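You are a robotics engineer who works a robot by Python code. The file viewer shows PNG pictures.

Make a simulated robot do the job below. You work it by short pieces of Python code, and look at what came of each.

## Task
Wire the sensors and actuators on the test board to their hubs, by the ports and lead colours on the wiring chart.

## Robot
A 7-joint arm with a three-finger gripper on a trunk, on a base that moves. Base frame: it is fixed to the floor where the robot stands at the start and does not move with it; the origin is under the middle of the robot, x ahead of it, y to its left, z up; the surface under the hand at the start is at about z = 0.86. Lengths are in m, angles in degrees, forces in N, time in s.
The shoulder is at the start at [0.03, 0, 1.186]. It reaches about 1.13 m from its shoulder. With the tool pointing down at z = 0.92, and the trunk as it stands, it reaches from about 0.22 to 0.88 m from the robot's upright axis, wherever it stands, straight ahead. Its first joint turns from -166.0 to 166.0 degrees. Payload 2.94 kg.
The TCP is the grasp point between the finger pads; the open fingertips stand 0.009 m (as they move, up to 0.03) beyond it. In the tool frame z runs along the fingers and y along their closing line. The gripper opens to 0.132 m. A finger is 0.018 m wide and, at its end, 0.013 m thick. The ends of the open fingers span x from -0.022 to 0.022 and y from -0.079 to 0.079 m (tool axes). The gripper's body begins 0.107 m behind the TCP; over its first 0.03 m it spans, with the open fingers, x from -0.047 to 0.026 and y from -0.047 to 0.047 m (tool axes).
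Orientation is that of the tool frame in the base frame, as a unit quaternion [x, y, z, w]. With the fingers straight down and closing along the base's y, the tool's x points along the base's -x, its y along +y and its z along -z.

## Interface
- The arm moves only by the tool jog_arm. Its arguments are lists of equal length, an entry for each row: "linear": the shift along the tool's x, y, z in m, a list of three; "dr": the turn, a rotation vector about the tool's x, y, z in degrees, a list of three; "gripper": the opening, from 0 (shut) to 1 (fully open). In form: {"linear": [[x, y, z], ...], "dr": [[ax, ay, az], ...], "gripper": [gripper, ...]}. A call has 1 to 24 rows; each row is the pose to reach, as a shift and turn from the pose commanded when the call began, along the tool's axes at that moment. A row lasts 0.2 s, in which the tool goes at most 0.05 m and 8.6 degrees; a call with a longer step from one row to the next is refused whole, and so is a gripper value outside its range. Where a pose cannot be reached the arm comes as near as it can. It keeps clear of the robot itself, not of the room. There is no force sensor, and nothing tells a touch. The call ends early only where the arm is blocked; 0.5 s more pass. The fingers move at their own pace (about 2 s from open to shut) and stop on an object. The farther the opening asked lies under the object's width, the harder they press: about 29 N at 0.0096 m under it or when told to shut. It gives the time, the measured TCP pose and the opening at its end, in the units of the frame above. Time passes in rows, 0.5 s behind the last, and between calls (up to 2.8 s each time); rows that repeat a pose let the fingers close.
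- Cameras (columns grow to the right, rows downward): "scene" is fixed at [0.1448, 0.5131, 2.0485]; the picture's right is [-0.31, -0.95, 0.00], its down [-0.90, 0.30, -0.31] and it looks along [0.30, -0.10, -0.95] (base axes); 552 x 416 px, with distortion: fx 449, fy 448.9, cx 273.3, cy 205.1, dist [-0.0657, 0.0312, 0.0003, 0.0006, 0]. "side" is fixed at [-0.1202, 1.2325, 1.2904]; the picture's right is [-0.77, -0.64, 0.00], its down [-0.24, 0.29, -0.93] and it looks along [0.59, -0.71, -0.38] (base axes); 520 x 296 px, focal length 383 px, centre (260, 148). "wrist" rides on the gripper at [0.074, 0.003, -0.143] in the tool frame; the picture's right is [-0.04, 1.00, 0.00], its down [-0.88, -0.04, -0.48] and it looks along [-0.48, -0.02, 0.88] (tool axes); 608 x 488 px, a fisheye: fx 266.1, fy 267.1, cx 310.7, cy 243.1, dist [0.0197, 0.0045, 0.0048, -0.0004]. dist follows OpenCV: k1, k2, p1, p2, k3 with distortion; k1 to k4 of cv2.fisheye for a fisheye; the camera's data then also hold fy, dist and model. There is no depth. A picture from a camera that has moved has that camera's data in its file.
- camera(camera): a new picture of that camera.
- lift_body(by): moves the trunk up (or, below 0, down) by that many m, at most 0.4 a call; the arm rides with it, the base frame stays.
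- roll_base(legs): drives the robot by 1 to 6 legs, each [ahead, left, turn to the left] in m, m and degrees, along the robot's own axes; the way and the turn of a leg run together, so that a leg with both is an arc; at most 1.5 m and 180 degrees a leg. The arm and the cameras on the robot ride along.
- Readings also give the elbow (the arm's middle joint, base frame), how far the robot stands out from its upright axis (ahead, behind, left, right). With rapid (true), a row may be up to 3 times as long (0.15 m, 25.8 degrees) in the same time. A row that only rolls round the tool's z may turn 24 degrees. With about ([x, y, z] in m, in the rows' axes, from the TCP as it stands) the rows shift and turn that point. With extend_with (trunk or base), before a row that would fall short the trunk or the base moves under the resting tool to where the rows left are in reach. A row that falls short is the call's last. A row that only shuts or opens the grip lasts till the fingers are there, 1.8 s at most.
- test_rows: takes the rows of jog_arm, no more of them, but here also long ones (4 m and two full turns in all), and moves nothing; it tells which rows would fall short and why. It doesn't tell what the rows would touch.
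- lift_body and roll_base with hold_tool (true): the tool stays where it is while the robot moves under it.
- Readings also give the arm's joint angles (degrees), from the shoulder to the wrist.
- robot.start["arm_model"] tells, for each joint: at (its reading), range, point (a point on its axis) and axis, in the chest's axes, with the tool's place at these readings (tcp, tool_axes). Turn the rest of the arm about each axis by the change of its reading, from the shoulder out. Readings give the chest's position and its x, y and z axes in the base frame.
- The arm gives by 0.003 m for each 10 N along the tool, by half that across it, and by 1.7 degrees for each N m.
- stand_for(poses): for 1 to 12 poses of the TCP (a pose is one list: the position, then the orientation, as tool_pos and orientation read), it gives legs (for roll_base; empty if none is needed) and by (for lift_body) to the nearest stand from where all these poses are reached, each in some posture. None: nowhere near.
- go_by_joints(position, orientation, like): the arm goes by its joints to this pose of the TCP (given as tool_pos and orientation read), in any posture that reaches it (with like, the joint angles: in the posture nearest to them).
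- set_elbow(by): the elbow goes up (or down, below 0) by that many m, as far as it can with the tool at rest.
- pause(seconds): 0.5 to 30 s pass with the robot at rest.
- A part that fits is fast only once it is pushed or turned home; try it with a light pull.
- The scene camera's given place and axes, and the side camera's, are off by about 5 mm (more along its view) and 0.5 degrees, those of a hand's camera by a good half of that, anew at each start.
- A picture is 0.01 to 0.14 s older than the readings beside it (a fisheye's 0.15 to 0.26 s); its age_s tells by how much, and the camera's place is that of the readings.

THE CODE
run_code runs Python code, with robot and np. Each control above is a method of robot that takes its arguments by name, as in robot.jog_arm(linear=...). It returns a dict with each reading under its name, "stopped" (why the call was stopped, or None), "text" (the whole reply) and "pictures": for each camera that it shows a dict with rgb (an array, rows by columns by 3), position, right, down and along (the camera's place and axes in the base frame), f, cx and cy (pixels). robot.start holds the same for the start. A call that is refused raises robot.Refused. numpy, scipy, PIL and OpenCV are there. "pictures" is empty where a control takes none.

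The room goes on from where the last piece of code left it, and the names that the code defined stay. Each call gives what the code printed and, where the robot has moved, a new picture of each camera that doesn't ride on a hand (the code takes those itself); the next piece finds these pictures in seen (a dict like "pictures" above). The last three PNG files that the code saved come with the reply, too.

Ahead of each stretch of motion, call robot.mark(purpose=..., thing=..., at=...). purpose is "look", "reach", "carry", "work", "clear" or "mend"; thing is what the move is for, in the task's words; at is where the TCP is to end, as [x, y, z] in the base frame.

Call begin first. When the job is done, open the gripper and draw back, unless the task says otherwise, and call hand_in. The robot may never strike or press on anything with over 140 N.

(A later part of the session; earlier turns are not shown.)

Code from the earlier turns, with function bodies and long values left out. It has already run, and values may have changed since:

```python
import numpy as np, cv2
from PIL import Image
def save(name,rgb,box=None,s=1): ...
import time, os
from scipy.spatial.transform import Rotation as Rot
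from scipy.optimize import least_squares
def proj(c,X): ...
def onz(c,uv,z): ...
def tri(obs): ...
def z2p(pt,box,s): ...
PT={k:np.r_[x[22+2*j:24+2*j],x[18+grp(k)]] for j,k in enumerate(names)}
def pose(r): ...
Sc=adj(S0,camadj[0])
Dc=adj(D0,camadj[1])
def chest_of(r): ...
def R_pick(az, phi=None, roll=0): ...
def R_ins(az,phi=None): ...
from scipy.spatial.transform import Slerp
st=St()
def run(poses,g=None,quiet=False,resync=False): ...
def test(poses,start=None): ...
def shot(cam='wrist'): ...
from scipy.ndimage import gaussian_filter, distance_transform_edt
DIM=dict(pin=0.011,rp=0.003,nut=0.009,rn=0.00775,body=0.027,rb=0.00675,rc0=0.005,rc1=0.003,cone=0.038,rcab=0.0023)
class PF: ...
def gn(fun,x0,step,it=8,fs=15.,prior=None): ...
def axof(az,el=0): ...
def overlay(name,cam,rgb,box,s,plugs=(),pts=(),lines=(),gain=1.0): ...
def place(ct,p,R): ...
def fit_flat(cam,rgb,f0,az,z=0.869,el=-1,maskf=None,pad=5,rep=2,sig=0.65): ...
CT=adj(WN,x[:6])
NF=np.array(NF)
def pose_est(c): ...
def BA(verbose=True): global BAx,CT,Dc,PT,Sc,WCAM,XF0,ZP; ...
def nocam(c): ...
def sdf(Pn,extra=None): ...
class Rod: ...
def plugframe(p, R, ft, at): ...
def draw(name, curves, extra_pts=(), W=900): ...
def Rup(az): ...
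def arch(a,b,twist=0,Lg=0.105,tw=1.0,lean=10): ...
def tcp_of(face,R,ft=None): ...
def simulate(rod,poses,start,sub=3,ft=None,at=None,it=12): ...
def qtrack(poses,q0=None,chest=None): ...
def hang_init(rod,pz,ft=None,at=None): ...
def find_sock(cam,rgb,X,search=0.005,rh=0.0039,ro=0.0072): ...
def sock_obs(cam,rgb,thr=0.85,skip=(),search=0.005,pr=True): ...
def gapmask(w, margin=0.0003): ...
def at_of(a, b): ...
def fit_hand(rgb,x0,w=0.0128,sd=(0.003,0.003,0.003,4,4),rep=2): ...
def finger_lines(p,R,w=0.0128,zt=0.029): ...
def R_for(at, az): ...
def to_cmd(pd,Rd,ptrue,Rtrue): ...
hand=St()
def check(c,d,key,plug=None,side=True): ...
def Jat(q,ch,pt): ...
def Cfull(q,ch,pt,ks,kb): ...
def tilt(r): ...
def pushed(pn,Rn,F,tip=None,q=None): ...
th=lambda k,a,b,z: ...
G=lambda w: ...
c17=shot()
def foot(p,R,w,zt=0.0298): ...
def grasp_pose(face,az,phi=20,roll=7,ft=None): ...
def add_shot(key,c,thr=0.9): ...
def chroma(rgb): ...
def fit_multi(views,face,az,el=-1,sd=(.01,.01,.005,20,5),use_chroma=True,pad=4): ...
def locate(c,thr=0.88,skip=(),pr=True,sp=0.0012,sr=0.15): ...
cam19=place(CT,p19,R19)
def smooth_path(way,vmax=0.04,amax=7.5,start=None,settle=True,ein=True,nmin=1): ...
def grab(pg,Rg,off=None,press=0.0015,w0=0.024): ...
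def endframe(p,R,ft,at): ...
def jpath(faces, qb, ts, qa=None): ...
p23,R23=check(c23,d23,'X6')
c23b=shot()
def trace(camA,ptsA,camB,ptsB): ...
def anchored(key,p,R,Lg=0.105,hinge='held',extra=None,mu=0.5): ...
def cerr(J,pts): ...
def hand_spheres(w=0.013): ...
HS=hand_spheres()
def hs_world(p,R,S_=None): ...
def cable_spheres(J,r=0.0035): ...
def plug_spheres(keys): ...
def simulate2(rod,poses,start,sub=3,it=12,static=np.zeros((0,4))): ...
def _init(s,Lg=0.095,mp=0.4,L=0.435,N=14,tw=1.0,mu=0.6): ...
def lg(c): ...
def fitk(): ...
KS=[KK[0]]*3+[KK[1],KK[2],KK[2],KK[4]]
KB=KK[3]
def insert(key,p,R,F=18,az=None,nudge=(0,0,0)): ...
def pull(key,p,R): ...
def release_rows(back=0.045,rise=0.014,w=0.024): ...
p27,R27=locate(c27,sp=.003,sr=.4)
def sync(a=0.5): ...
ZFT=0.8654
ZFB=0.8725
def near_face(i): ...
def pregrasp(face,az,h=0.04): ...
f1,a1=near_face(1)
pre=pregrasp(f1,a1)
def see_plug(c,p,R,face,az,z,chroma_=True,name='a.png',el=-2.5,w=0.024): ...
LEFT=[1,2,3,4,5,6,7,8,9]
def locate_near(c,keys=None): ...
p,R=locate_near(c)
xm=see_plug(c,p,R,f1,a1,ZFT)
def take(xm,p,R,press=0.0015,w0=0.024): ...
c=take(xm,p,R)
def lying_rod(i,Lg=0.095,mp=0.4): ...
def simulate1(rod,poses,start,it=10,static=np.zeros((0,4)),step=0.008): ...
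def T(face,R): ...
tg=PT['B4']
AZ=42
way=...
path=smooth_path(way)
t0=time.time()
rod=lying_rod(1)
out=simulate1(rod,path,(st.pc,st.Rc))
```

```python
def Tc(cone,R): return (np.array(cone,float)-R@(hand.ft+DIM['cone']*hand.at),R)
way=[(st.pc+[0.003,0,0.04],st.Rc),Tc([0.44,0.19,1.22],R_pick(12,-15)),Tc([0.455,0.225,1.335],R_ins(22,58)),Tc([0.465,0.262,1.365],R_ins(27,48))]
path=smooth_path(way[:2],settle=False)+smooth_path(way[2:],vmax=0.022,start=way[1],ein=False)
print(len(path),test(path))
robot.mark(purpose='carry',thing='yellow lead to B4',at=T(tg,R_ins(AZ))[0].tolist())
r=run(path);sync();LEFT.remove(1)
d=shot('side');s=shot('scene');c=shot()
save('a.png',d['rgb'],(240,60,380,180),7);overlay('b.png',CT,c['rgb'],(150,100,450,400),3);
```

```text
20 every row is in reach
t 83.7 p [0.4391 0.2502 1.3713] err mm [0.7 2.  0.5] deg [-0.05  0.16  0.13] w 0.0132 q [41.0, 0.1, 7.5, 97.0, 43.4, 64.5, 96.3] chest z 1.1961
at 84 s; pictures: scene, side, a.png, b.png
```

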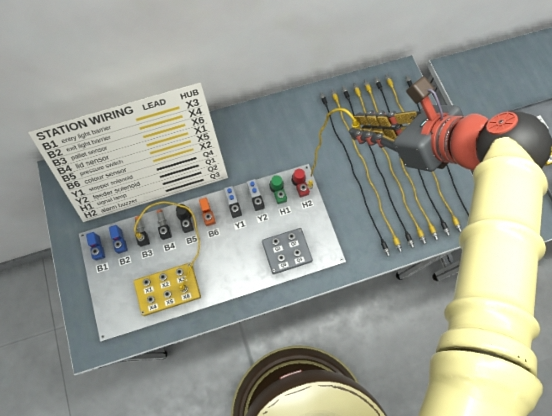

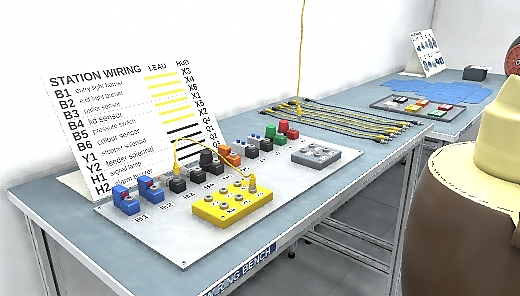

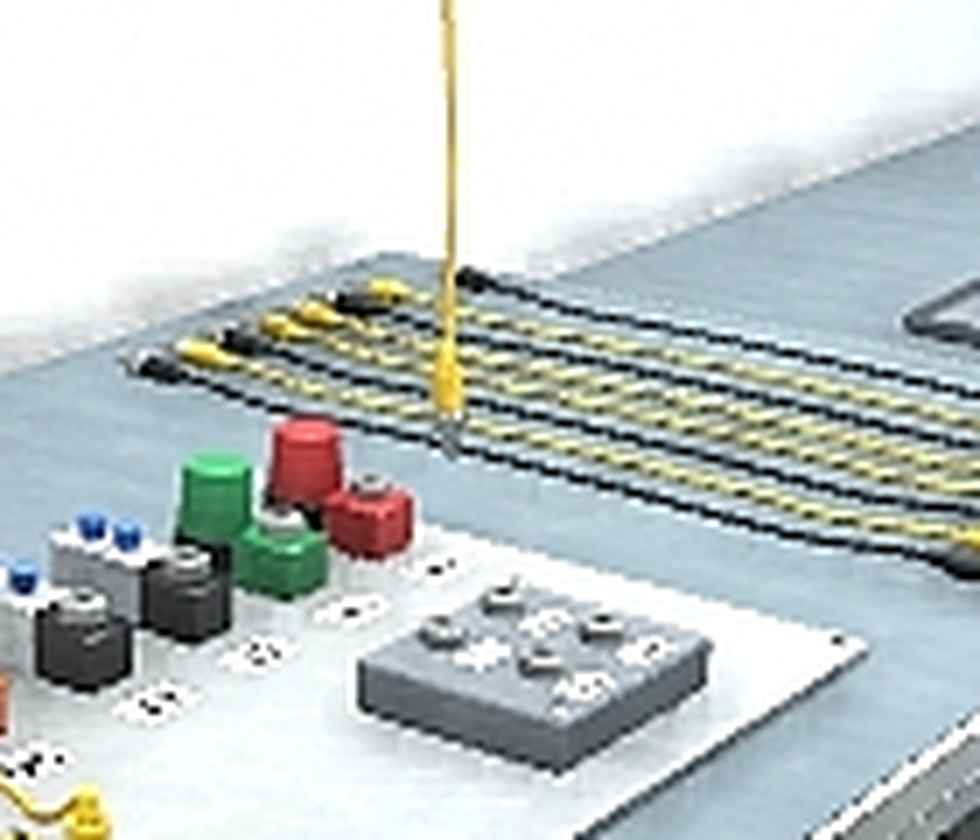

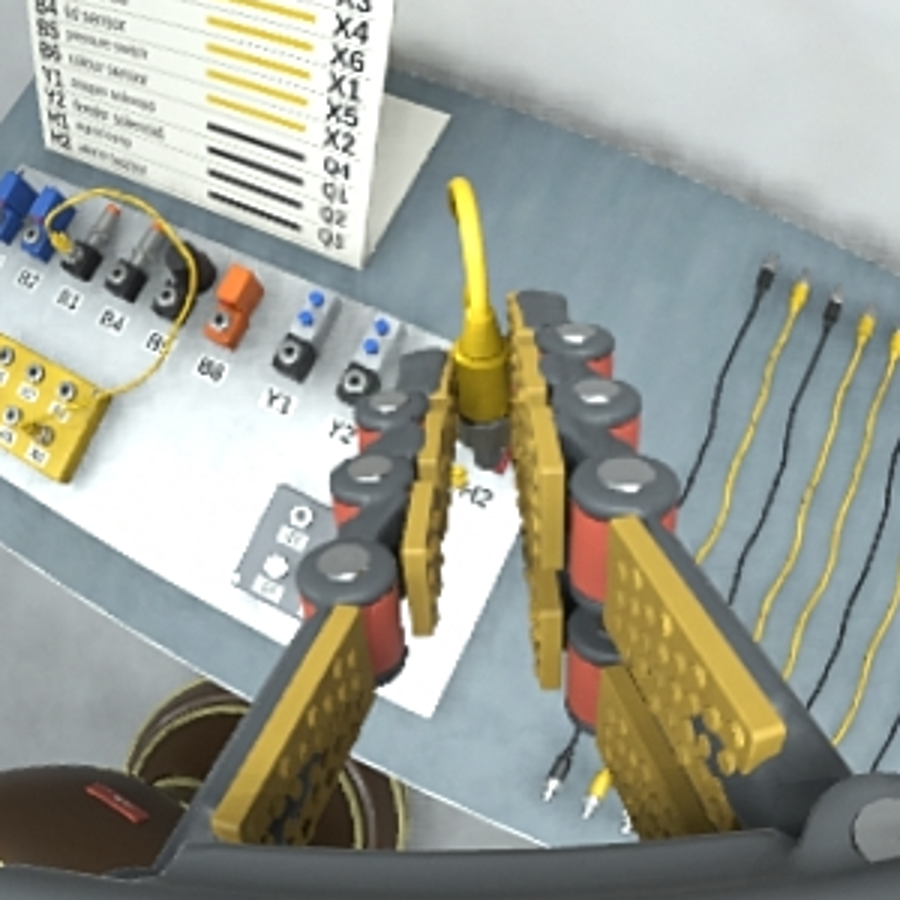

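```python
def yellow_near(cam,rgb,X,r=14):
    u=proj(cam,X)[0];x0,y0=(u-r).astype(int);ch_=chroma(rgb)[y0:y0+2*r,x0:x0+2*r,0];return x0,y0,ch_
obs_=[]
for k in range(3):
    d=shot('side');s=shot('scene')
    o=[]
    for cam_,im,box in[(Dc,d['rgb'],(280,95,325,125)),(Sc,s['rgb'],(298,170,330,200))]:
        ch_=gaussian_filter(chroma(im)[box[1]:box[3],box[0]:box[2],0]*(im[box[1]:box[3],box[0]:box[2],1]>0.6*im[box[1]:box[3],box[0]:box[2],0]),1.5);j=np.unravel_index(ch_.argmax(),ch_.shape);o.append((cam_,np.array([j[1]+box[0],j[0]+box[1]],float)))
    print(tri(o))
save('a.png',s['rgb'],(280,90,400,210),7)
for Lg in(0.08,0.095):
    rod=Rod(Lg=Lg);rod.K[-1]*=1e-3;hang_init(rod,(st.pc,st.Rc),hand.ft,hand.at);print(Lg,rod.J[-2:].ravel())
```

```text
(array([0.5377, 0.278 , 0.9559]), [array([0.1, 0. ]), array([-0.1, -0.1])])
(array([0.5115, 0.2914, 0.9596]), [array([1.6, 0.4]), array([-1.5, -1.3])])
(array([0.4862, 0.3047, 0.9592]), [array([0., 0.]), array([-0., -0.])])
0.08 [0.5107 0.2862 0.9596 0.5102 0.2859 0.9096]
0.095 [0.5243 0.2931 0.9736 0.5242 0.293  0.9236]
at 88 s; pictures: a.png
```

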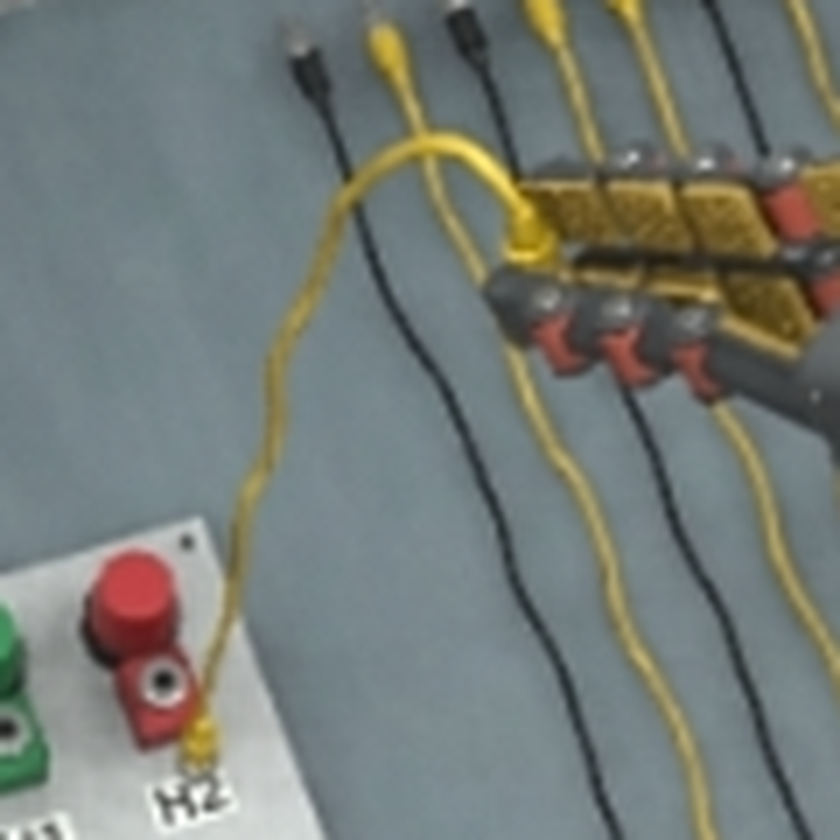

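```python
def blob(im,box):
    a=im[box[1]:box[3],box[0]:box[2]].astype(float);ch_=gaussian_filter(chroma(a)[...,0]*(a[...,1]>0.6*a[...,0]),1.5);j=np.unravel_index(ch_.argmax(),ch_.shape);return np.array([j[1]+box[0],j[0]+box[1]],float)
o=[]
for k in range(10):
    s=shot('scene');o.append(onz(Sc,blob(s['rgb'],(298,168,332,205)),0.958)[0,:2])
print(np.array(o).T)
```

```text
[[0.5081 0.516  0.5249 0.5252 0.5164 0.5059 0.4963 0.4953 0.4969 0.5081]
 [0.2995 0.2967 0.288  0.2796 0.2799 0.2837 0.2899 0.2958 0.3007 0.2995]]
at 92 s; pictures: none, as the robot has not moved
```

```python
def cone_now(): return st.pc+st.Rc@(hand.ft+DIM['cone']*hand.at)
cn=cone_now();print(cn)
td=Tc(cn+[-0.052,-0.024,-0.064],st.Rc)
p1=smooth_path([td],vmax=0.0135,settle=False)
way=[Tc([0.40,0.36,1.27],R_ins(32,40)),Tc([0.41,0.53,1.17],R_ins(38,28)),Tc([0.485,0.655,1.03],R_for(hand.at,AZ)),T(tg+[0,0,0.019],R_for(hand.at,AZ))]
path=p1+smooth_path(way,start=td,ein=True);print(len(p1),len(path),test(path))
fin=[]
for Lg,mp in[(0.09,0.4),(0.1,0.2)]:
    rod=Rod(Lg=Lg,mp=mp);rod.K[-1]*=1e-3;hang_init(rod,(st.pc,st.Rc),hand.ft,hand.at);out=simulate1(rod,path,(st.pc,st.Rc));print(out[len(p1)-1][-1],out[-1][-2:].ravel())
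draw('a.png',out[::-1][::3][::-1],W=1100)
```

```text
[0.4653 0.263  1.3652]
7 26 every row is in reach
[0.4781 0.2716 0.8657] [0.4791 0.3643 0.8695 0.4783 0.3143 0.872 ]
[0.4881 0.2772 0.8738] [0.4929 0.4145 0.8699 0.491  0.3646 0.8724]
at 93 s; pictures: scene, side, a.png
```

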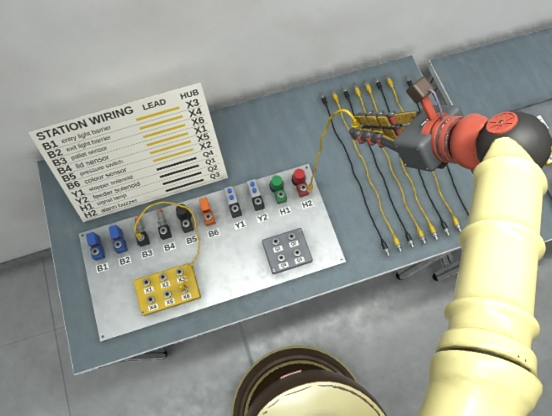

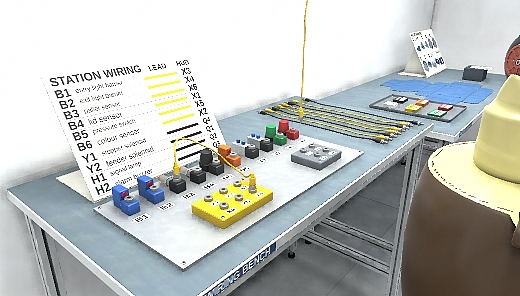

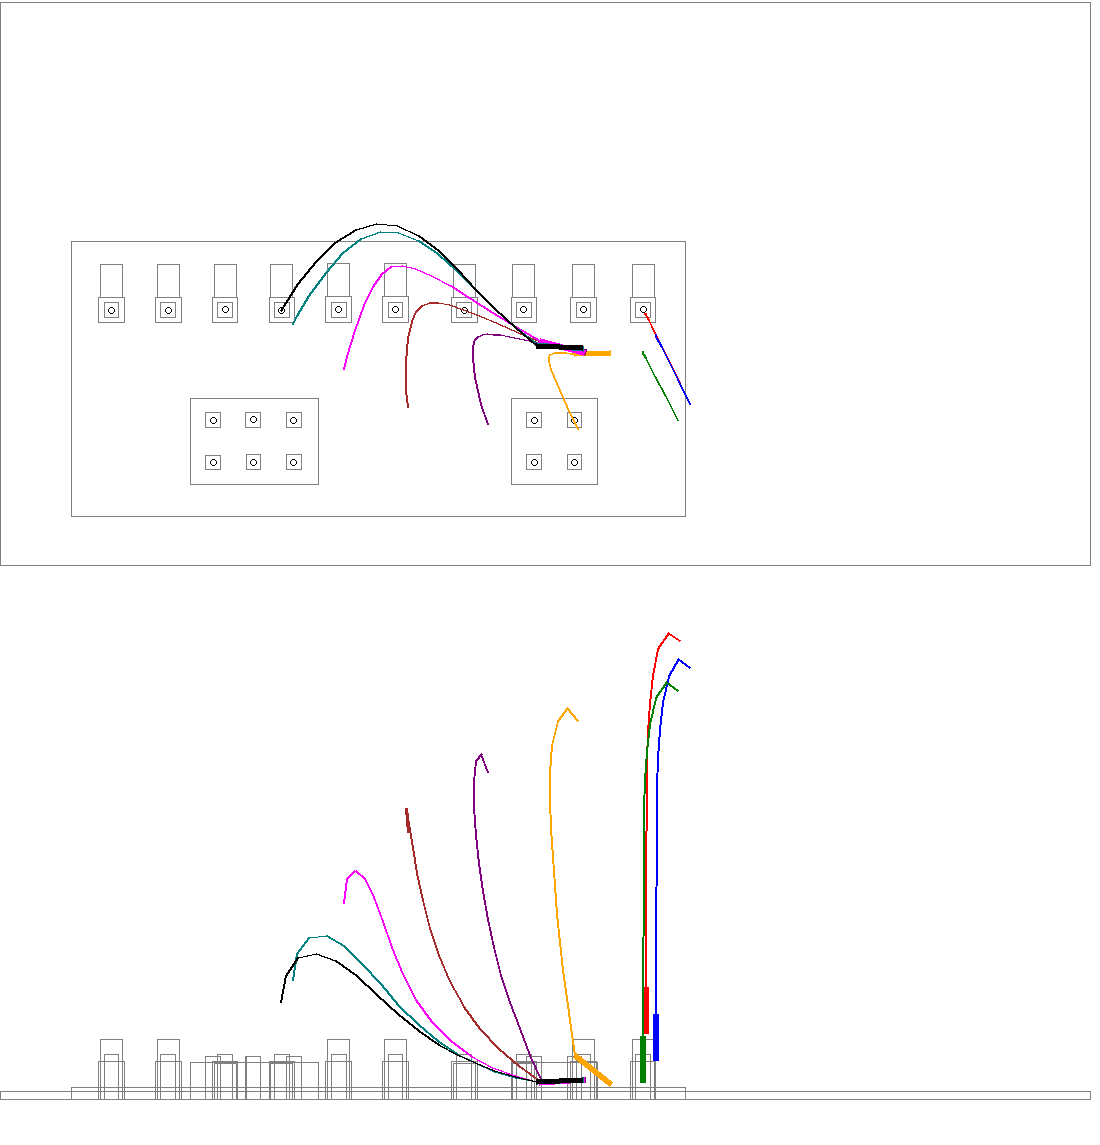

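```python
td=Tc(cn+[-0.058,-0.024,-0.064],st.Rc)
p1=smooth_path([td],vmax=0.0135,settle=False)
way=[Tc([0.395,0.335,1.245],R_ins(32,40)),Tc([0.41,0.51,1.14],R_ins(38,28)),Tc([0.485,0.65,1.02],R_for(hand.at,AZ)),T(tg+[0,0,0.019],R_for(hand.at,AZ))]
path=p1+smooth_path(way,start=td,ein=True);print(len(path))
r=run(path);sync()
c=shot();d=shot('side');s=shot('scene');p,R=check(c,d,'B4')
print(fit_hand(c['rgb'],np.r_[hand.ft,18.5,0],w=r['width'],sd=(0.002,0.002,0.001,1.5,3)))
overlay('c.png',CT,c['rgb'],(0,0,608,488),1.8);
```

```text
26
t 97.1 p [0.3747 0.3746 1.21  ] err mm [-0.3 -1.6  0.5] deg [-0.01  0.28 -0.1 ] w 0.0132 q [39.4, -11.6, 23.5, 122.8, 71.7, 54.6, 56.9] chest z 1.2006
t 100.5 p [0.5103 0.6733 0.9473] err mm [-0.2  0.4  0.6] deg [-0.07  0.31  0.07] w 0.0127 q [-2.4, 19.3, 54.6, 96.8, 138.0, 64.6, 6.6] chest z 1.204
  locate ['B1', 'B2', 'B4', 'B6', 'X1', 'X2', 'X4', 'X5'] d mm [ 1.   1.  -0.1] deg [-0.07 -0.05 -0.1 ] max res px 0.45 | true-cmd [0.8 0.1 0.1] [-0.12  0.03 -0.11]
tip-socket mm [0.7 0.2 6.3] axis [0.2 0.2]
(array([-0.0166, -0.0002,  0.036 , 19.1294,  0.4777]), np.float64(16.342121260218647))
at 101 s; pictures: scene, side, a.png, b.png, c.png
```

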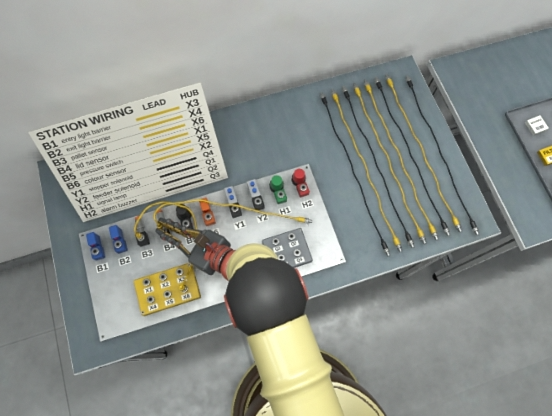

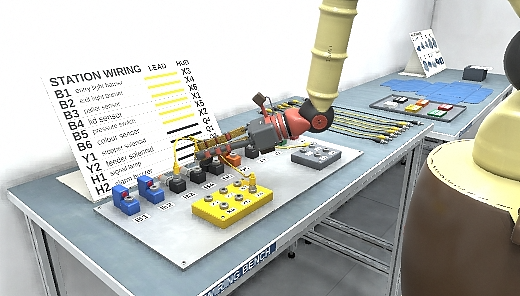

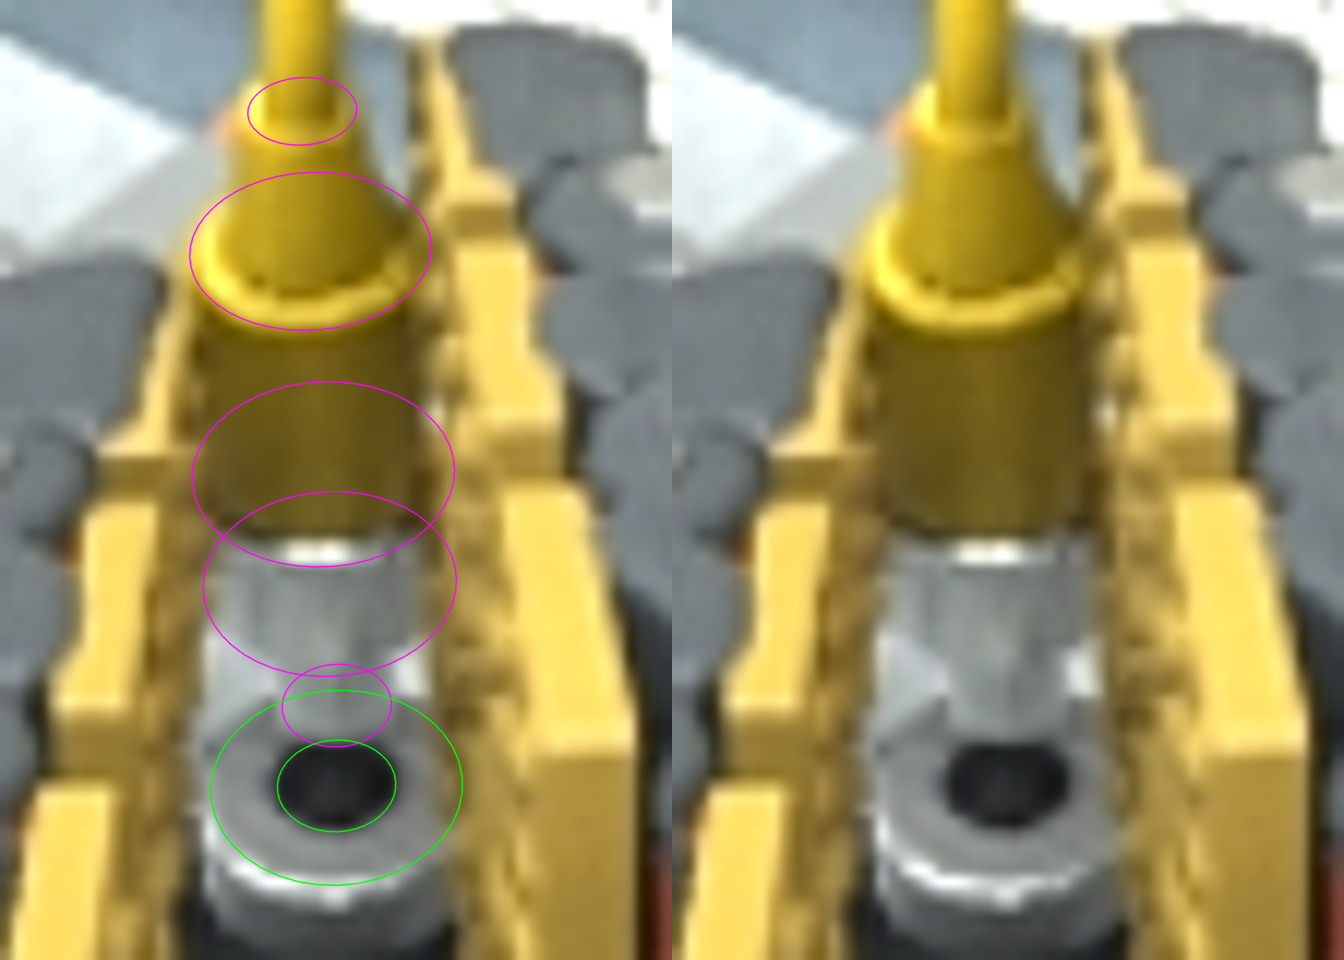

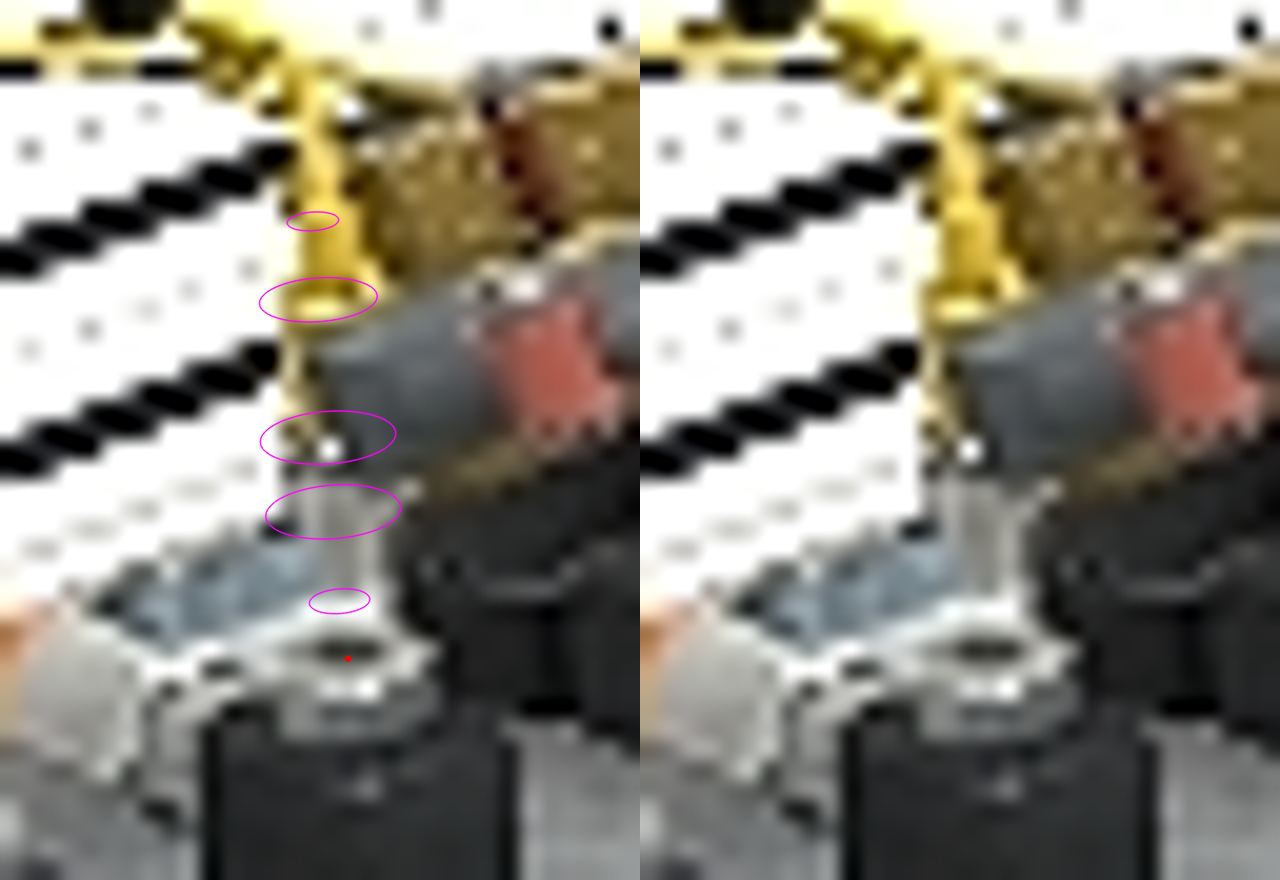

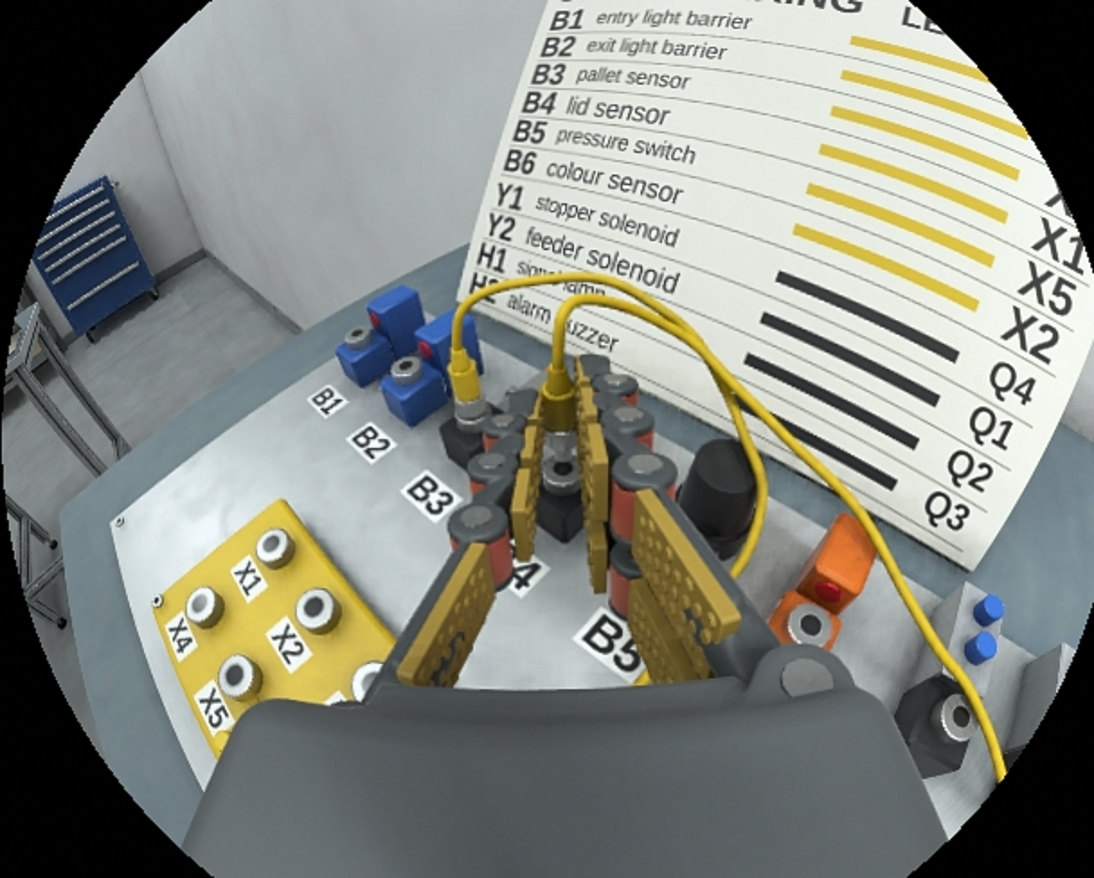

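```python
hand.ft=np.array([-0.0169,-0.0003,0.0358]);hand.at=at_of(18.7,0.2)
r=insert('B4',p,R,F=15)
c=shot();p,R=check(c,None,'B4',side=False)
s=shot('scene');save('b.png',s['rgb'],(250,170,340,260),10)
```

```text
t 102.7 p [0.5093 0.6718 0.9239] err mm [ 2.9 -0.4  6.8] deg [ 0.57 -1.31  0.11] w 0.0127 q [-2.3, 22.5, 55.7, 94.4, 138.3, 65.8, 5.0] chest z 1.2034
tilt change [-1.9 -0.5]
  locate ['B1', 'B2', 'B5', 'B6', 'X1', 'X2', 'X3', 'X4', 'X5', 'Y1'] d mm [-0.9 -0.2  1.1] deg [ 0.17 -0.32 -0.13] max res px 0.84 | true-cmd [ 1.5 -1.3  7.6] [ 0.68 -1.55 -0.07]
tip-socket mm [ -2.7  -2.2 -15.7] axis [-0.2 -0. ]
at 103 s; pictures: scene, side, a.png, b.png
```

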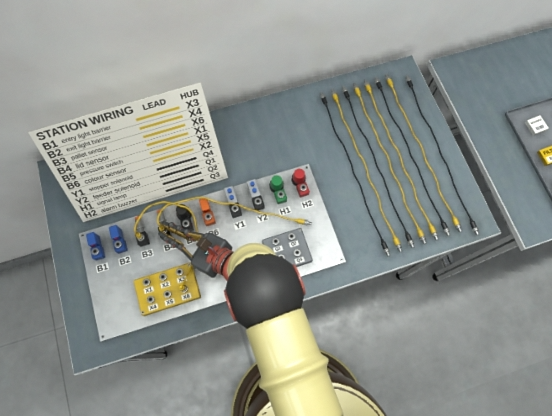

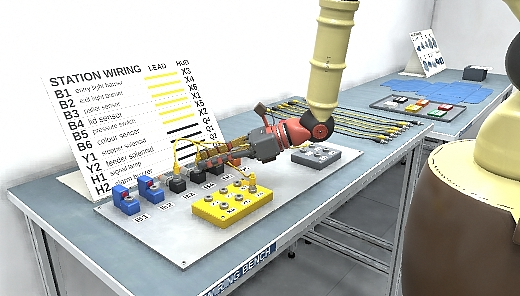

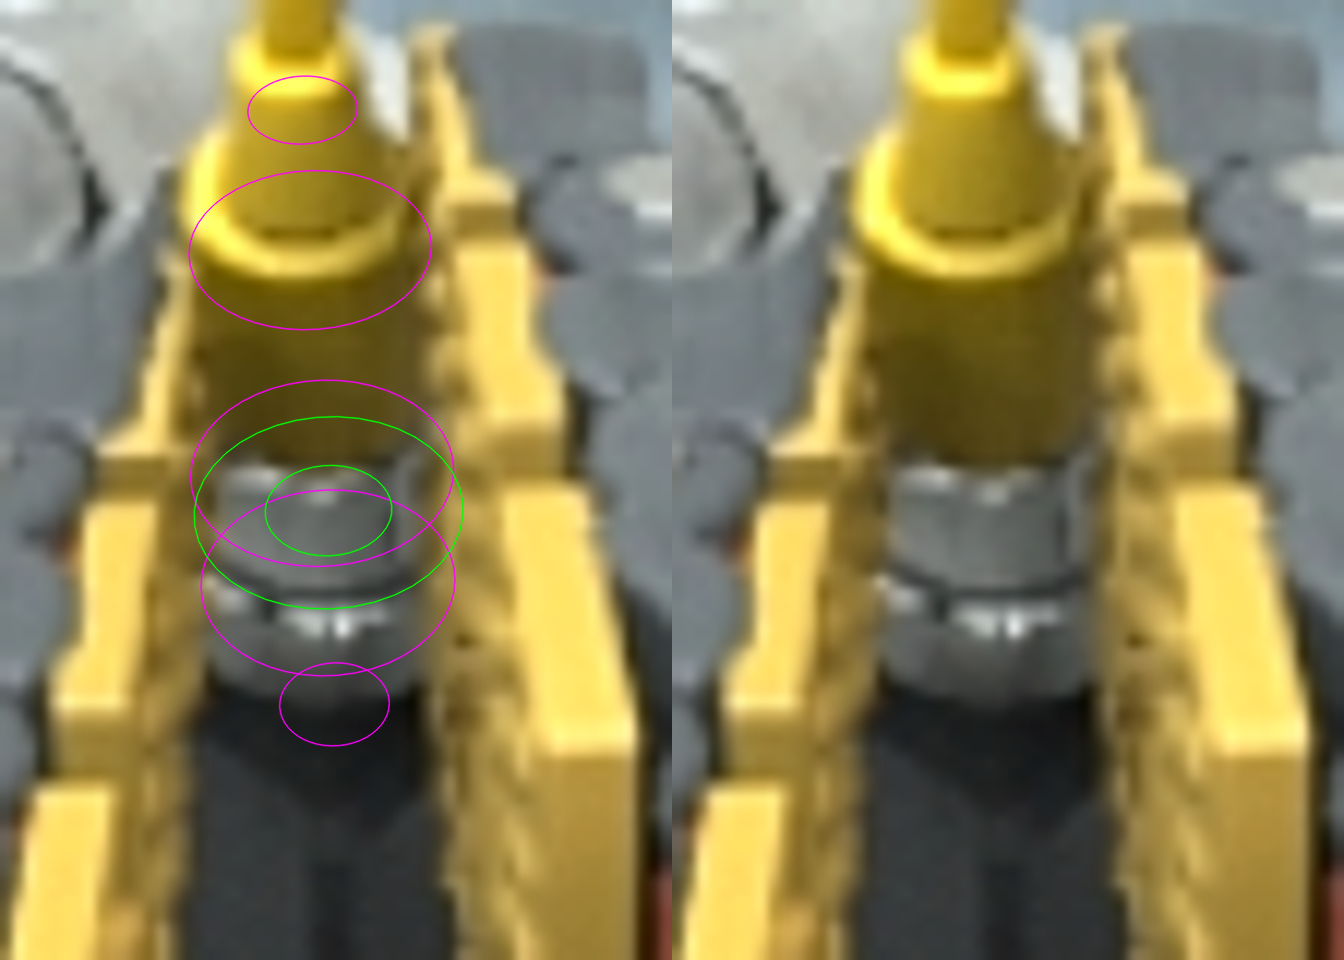

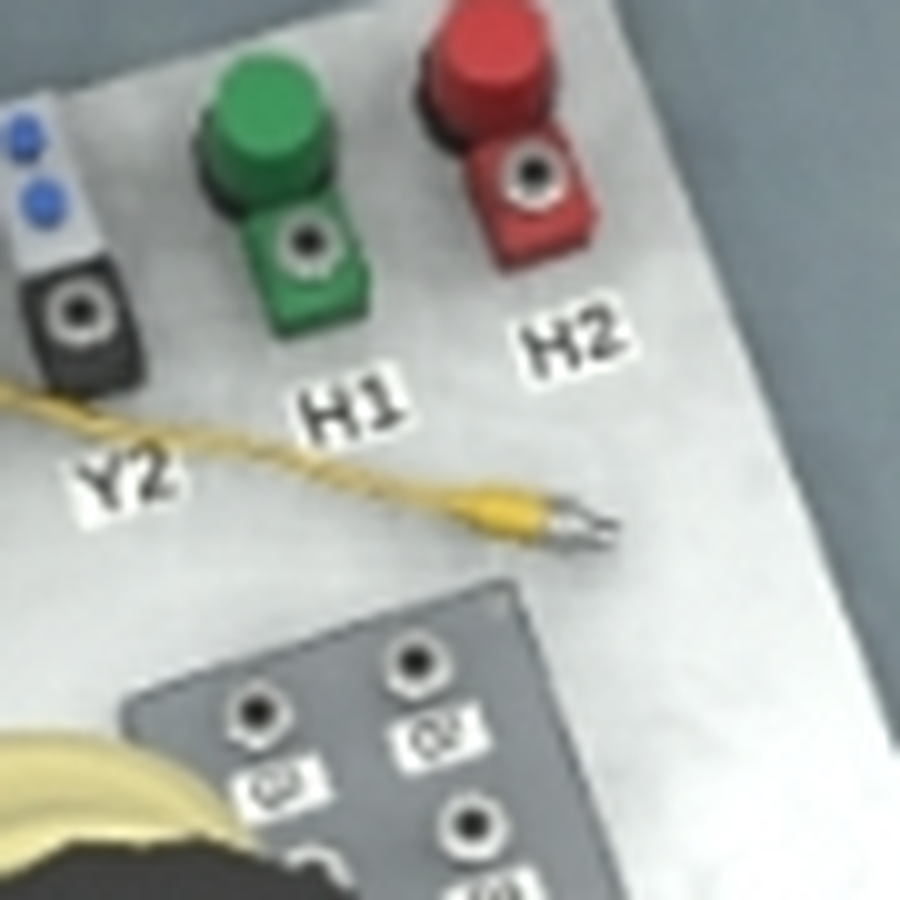

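```python
Cm,Tb=Cfull(np.array(st.r['joint angles']),chest_of(st.r),hand.ft-0.013*hand.at,KS,KB);print(np.round(Cm[:3,:3]*1e3,2),np.degrees(Cm[3:,2])*15,Tb[:,2]*15e3)
def pull(key,p,R,Fp=4):
    tip=hand.ft-0.013*hand.at;e=p+R@tip-(PT[key]-[0,0,0.013]);e[:2]=np.sign(e[:2])*np.maximum(np.abs(e[:2])-0.0005,0)
    st.neutral=(st.neutral[0]+np.clip(e,-0.005,0.003),st.neutral[1])
    r=run([pushed(*st.neutral,F) for F in(6,0,-Fp,-Fp)]);print('tilt change',np.round((tilt(r)[0]-st.t0)*1e3,1));return r
pull('B4',p,R)
c=shot();p,R=check(c,None,'B4',side=False)
f0=onz(Sc,z2p((578,528),(250,170),10),ZFB)[0]
xs,e=fit_multi([(Sc,s['rgb'])],f0,62,-2.5,sd=(.01,.01,1e-5,20,1e-2),pad=2);print(xs)
pg,Rg=grasp_pose(xs[:3],xs[3]);overlay('b.png',Sc,s['rgb'],(270,195,330,250),14,[(xs[:3],axof(*xs[3:]))],lines=foot(pg,Rg,0.024)+[np.array([[.4335,.348,z],[.4335,.44,z],[.343,.44,z],[.343,.348,z],[.4335,.348,z]]) for z in(.865,.891)]);print([f.round(4)[:4] for f in foot(pg,Rg,0.024)][0])
```

```text
[[ 0.61 -0.17  0.31]
 [-0.17  0.47  0.09]
 [ 0.31  0.09  0.72]] [ 0.7755 -1.3476  0.0011] [ 0.4402 -1.3791]
t 103.7 p [0.5092 0.6719 0.9239] err mm [ 0.5  0.3 -3.4] deg [-0.46  0.31  0.23] w 0.0127 q [-2.1, 22.0, 55.9, 94.8, 138.3, 66.1, 4.5] chest z 1.202
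tilt change [1.2 0.6]
  locate ['B1', 'B2', 'B5', 'B6', 'X1', 'X2', 'X3', 'X4', 'X5', 'Y1'] d mm [-0.8  0.3 -0.5] deg [ 0.02  0.01 -0.15] max res px 0.88 | true-cmd [-0.4 -0.2 -3.9] [-0.52  0.27  0.06]
tip-socket mm [ -2.5  -1.9 -17.1] axis [-0.1  0.2]
[ 0.4393  0.3162  0.8725 58.5124 -2.5   ]
[[0.434  0.3312 0.8744]
 [0.4434 0.3452 0.8683]
 [0.4324 0.3519 0.8667]
 [0.4229 0.3379 0.8728]]
at 104 s; pictures: scene, side, a.png, b.png
```

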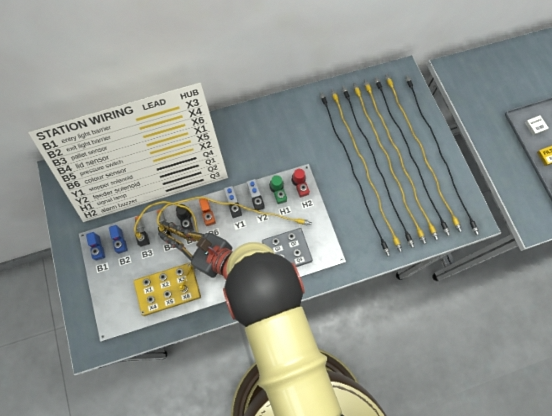

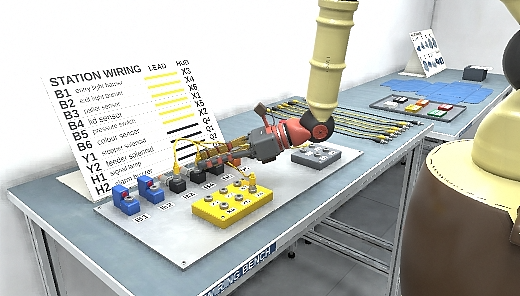

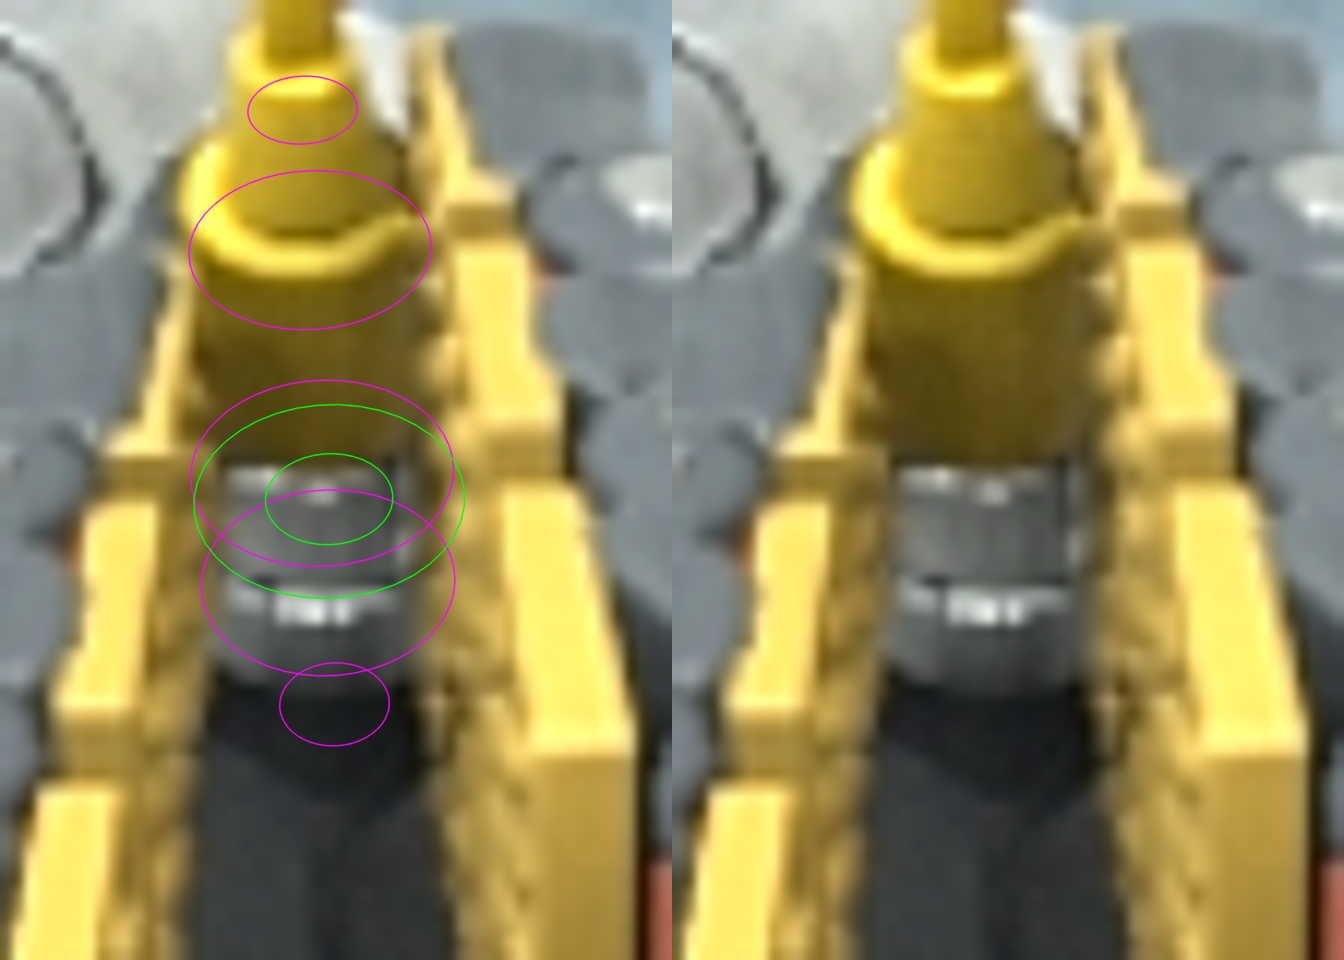

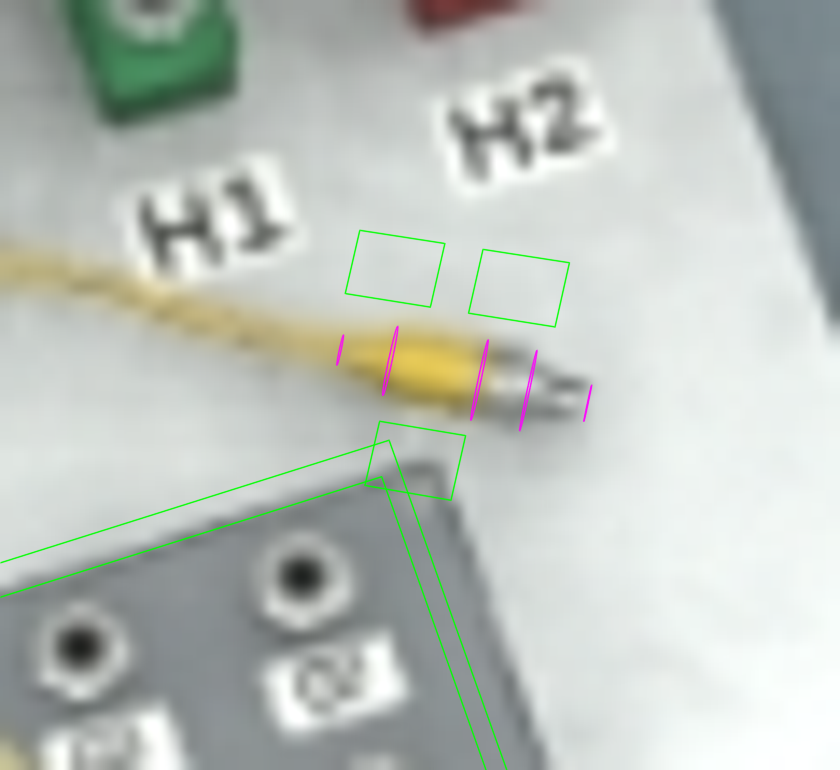

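```python
cam17=place(CT,*locate(c17,sp=.004,sr=.6,pr=False))
for z in(0.889,0.891):print(z,[onz(cam17,z2p(pt,(200,80),5),z)[0,:2] for pt in[(848,290),(860,950)]],[onz(cam19,z2p(pt,(0,0),2),z)[0,:2] for pt in[(220,225),(500,255),(465,490),(258,468)]])
print([onz(cam19,z2p(pt,(0,0),2),0.8645)[0,:2] for pt in[(250,200),(507,226)]])
print([onz(Sc,z2p(pt,(110,185),8),0.890)[0,:2] for pt in[(190,765),(648,625),(722,890),(262,1030)]])
print(tri([(cam17,z2p((910,337),(200,80),5)),(cam19,z2p((449,487),(0,0),2))]))
def seat(c,p,R,key,show=None,use_chroma=True):
    cam=place(CT,p,R);x=np.array([0.0]);up=np.array([0,0,1.])
    pf=PF(cam,chroma(c['rgb']) if use_chroma else c['rgb'],PT[key],up,pad=3,umax=0.036)
    x,e=gn(lambda x:pf.resid(PT[key]+[0,0,x[0]],up),x,[3e-4]);print(key,'gap mm',round(x[0]*1e3,2),'rms',round(e,1))
    if show:
        u=proj(cam,PT[key]+[0,0,.015])[0].astype(int);box=(u[0]-25,u[1]-35,u[0]+25,u[1]+35)
        Image.fromarray(np.hstack([overlay(None,cam,c['rgb'],box,12,[(PT[key]+[0,0,x[0]],up)]),overlay(None,cam,c['rgb'],box,12)])).save(show)
    return x[0]
seat(c,p,R,'B3','a.png');seat(c23b,p23,R23,'B3','b.png')
```

```text
0.889 [array([0.4312, 0.3391]), array([0.4243, 0.4485])] [array([0.3365, 0.4493]), array([0.4286, 0.4488]), array([0.4298, 0.342 ]), array([0.336 , 0.3415])]
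0.891 [array([0.4316, 0.3389]), array([0.4248, 0.4471])] [array([0.3377, 0.4501]), array([0.4285, 0.4496]), array([0.4297, 0.3442]), array([0.3372, 0.3437])]
[array([0.3358, 0.4492]), array([0.4295, 0.4499])]
[array([0.4268, 0.7993]), array([0.4257, 0.6456]), array([0.3354, 0.6452]), array([0.3375, 0.7962])]
(array([0.4227, 0.3454, 0.8914]), [array([-0.1,  0. ]), array([-0.1,  0. ])])
B3 gap mm 1.77 rms 14.3
B3 gap mm 1.66 rms 9.8
at 104 s; pictures: a.png, b.png
```

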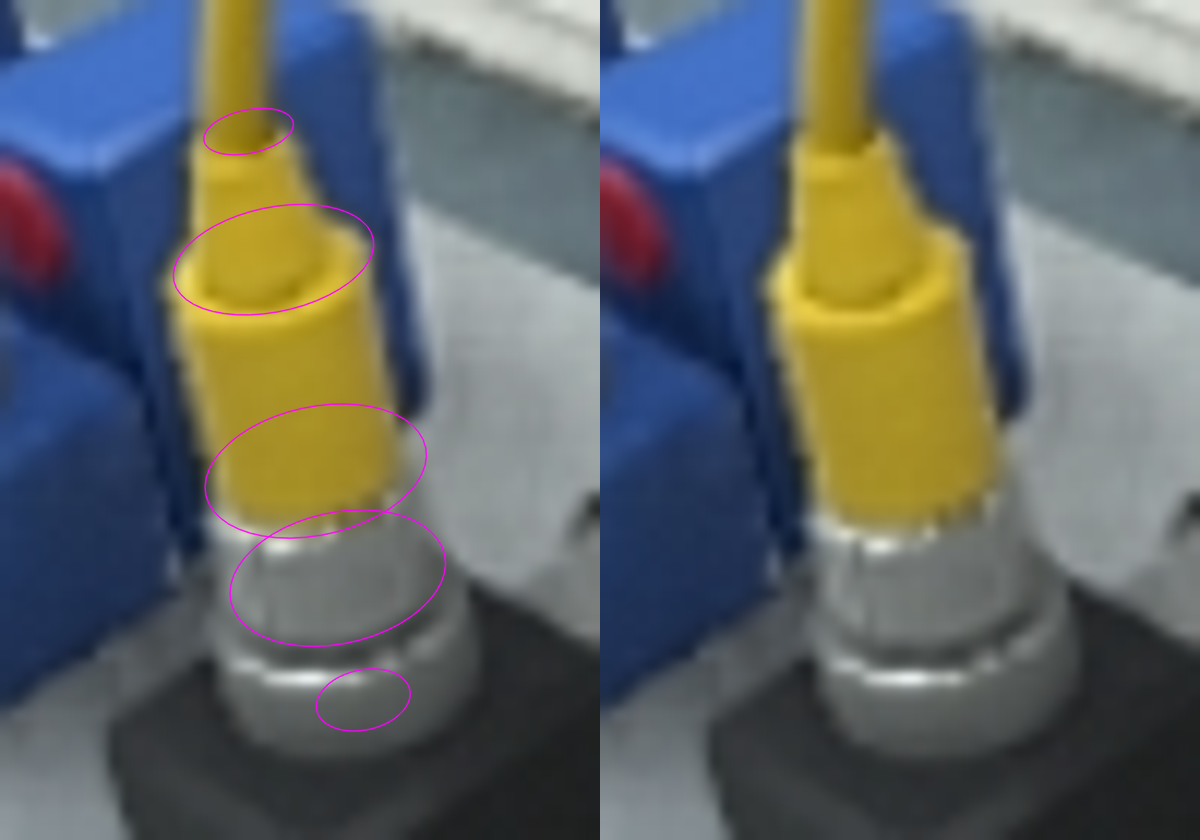

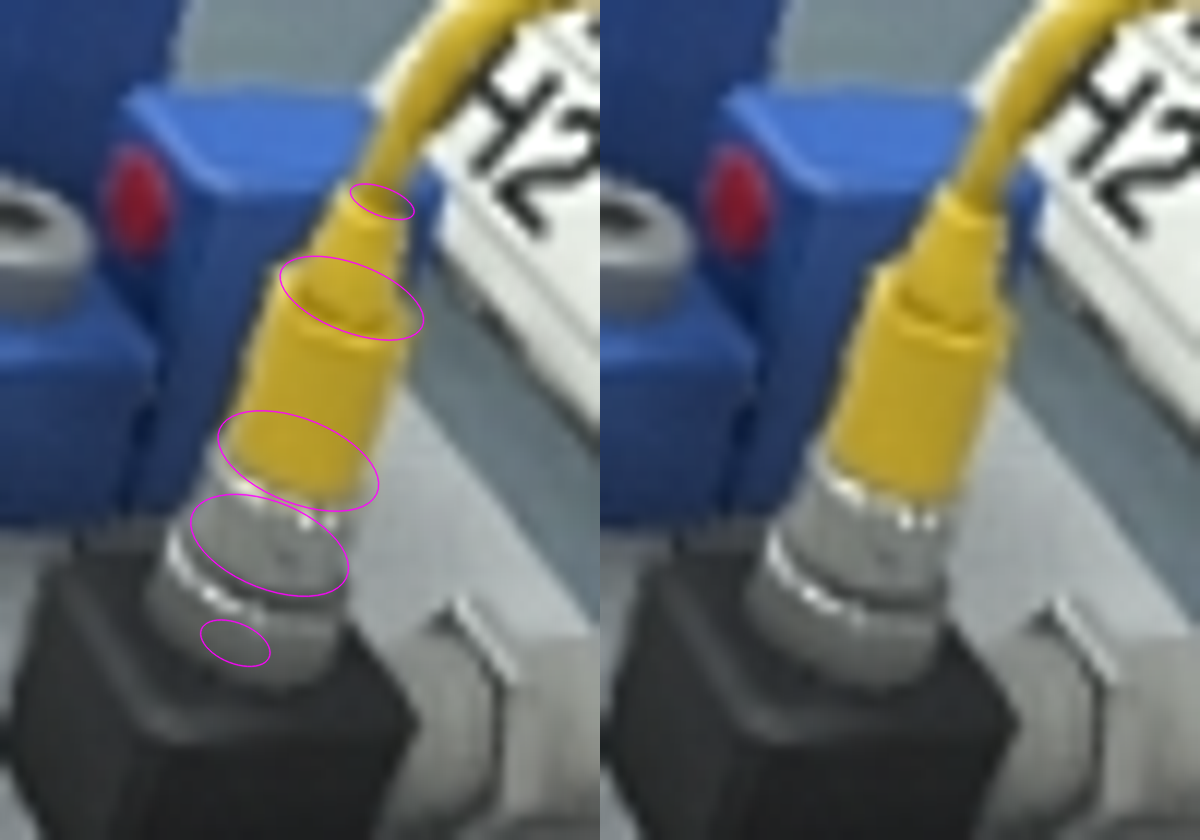

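```python
pre_,gs,w1=release_rows(back=0.055,rise=0.012)
path=smooth_path([w1],start=st.neutral,vmax=0.03)
robot.mark(purpose='clear',thing='yellow lead in B4',at=w1[0].tolist())
r=run(pre_+path,g=gs+[G(0.024)]*len(path));sync()
c=shot();p,R=locate(c)
seat(c,p,R,'B3','a.png');seat(c,p,R,'B4','b.png')
d=shot('side');save('c.png',d['rgb'],(160,150,215,200),20)
```

```text
t 105.9 p [0.4675 0.6355 0.9375] err mm [0.6 1.  0.9] deg [ 0.09 -0.12 -0.02] w 0.0245 q [3.5, 17.6, 57.8, 100.7, 133.6, 69.1, 2.6] chest z 1.2024
  locate ['B1', 'B2', 'B6', 'X1', 'X2', 'X3', 'X4', 'Y1', 'Y2'] d mm [ 0.3 -0.8 -1.3] deg [0.03 0.05 0.01] max res px 0.68 | true-cmd [-0.4 -1.9 -1.6] [0.01 0.   0.04]
B3 gap mm 1.3 rms 10.6
B4 gap mm -0.25 rms 9.5
at 106 s; pictures: scene, side, a.png, b.png, c.png
```

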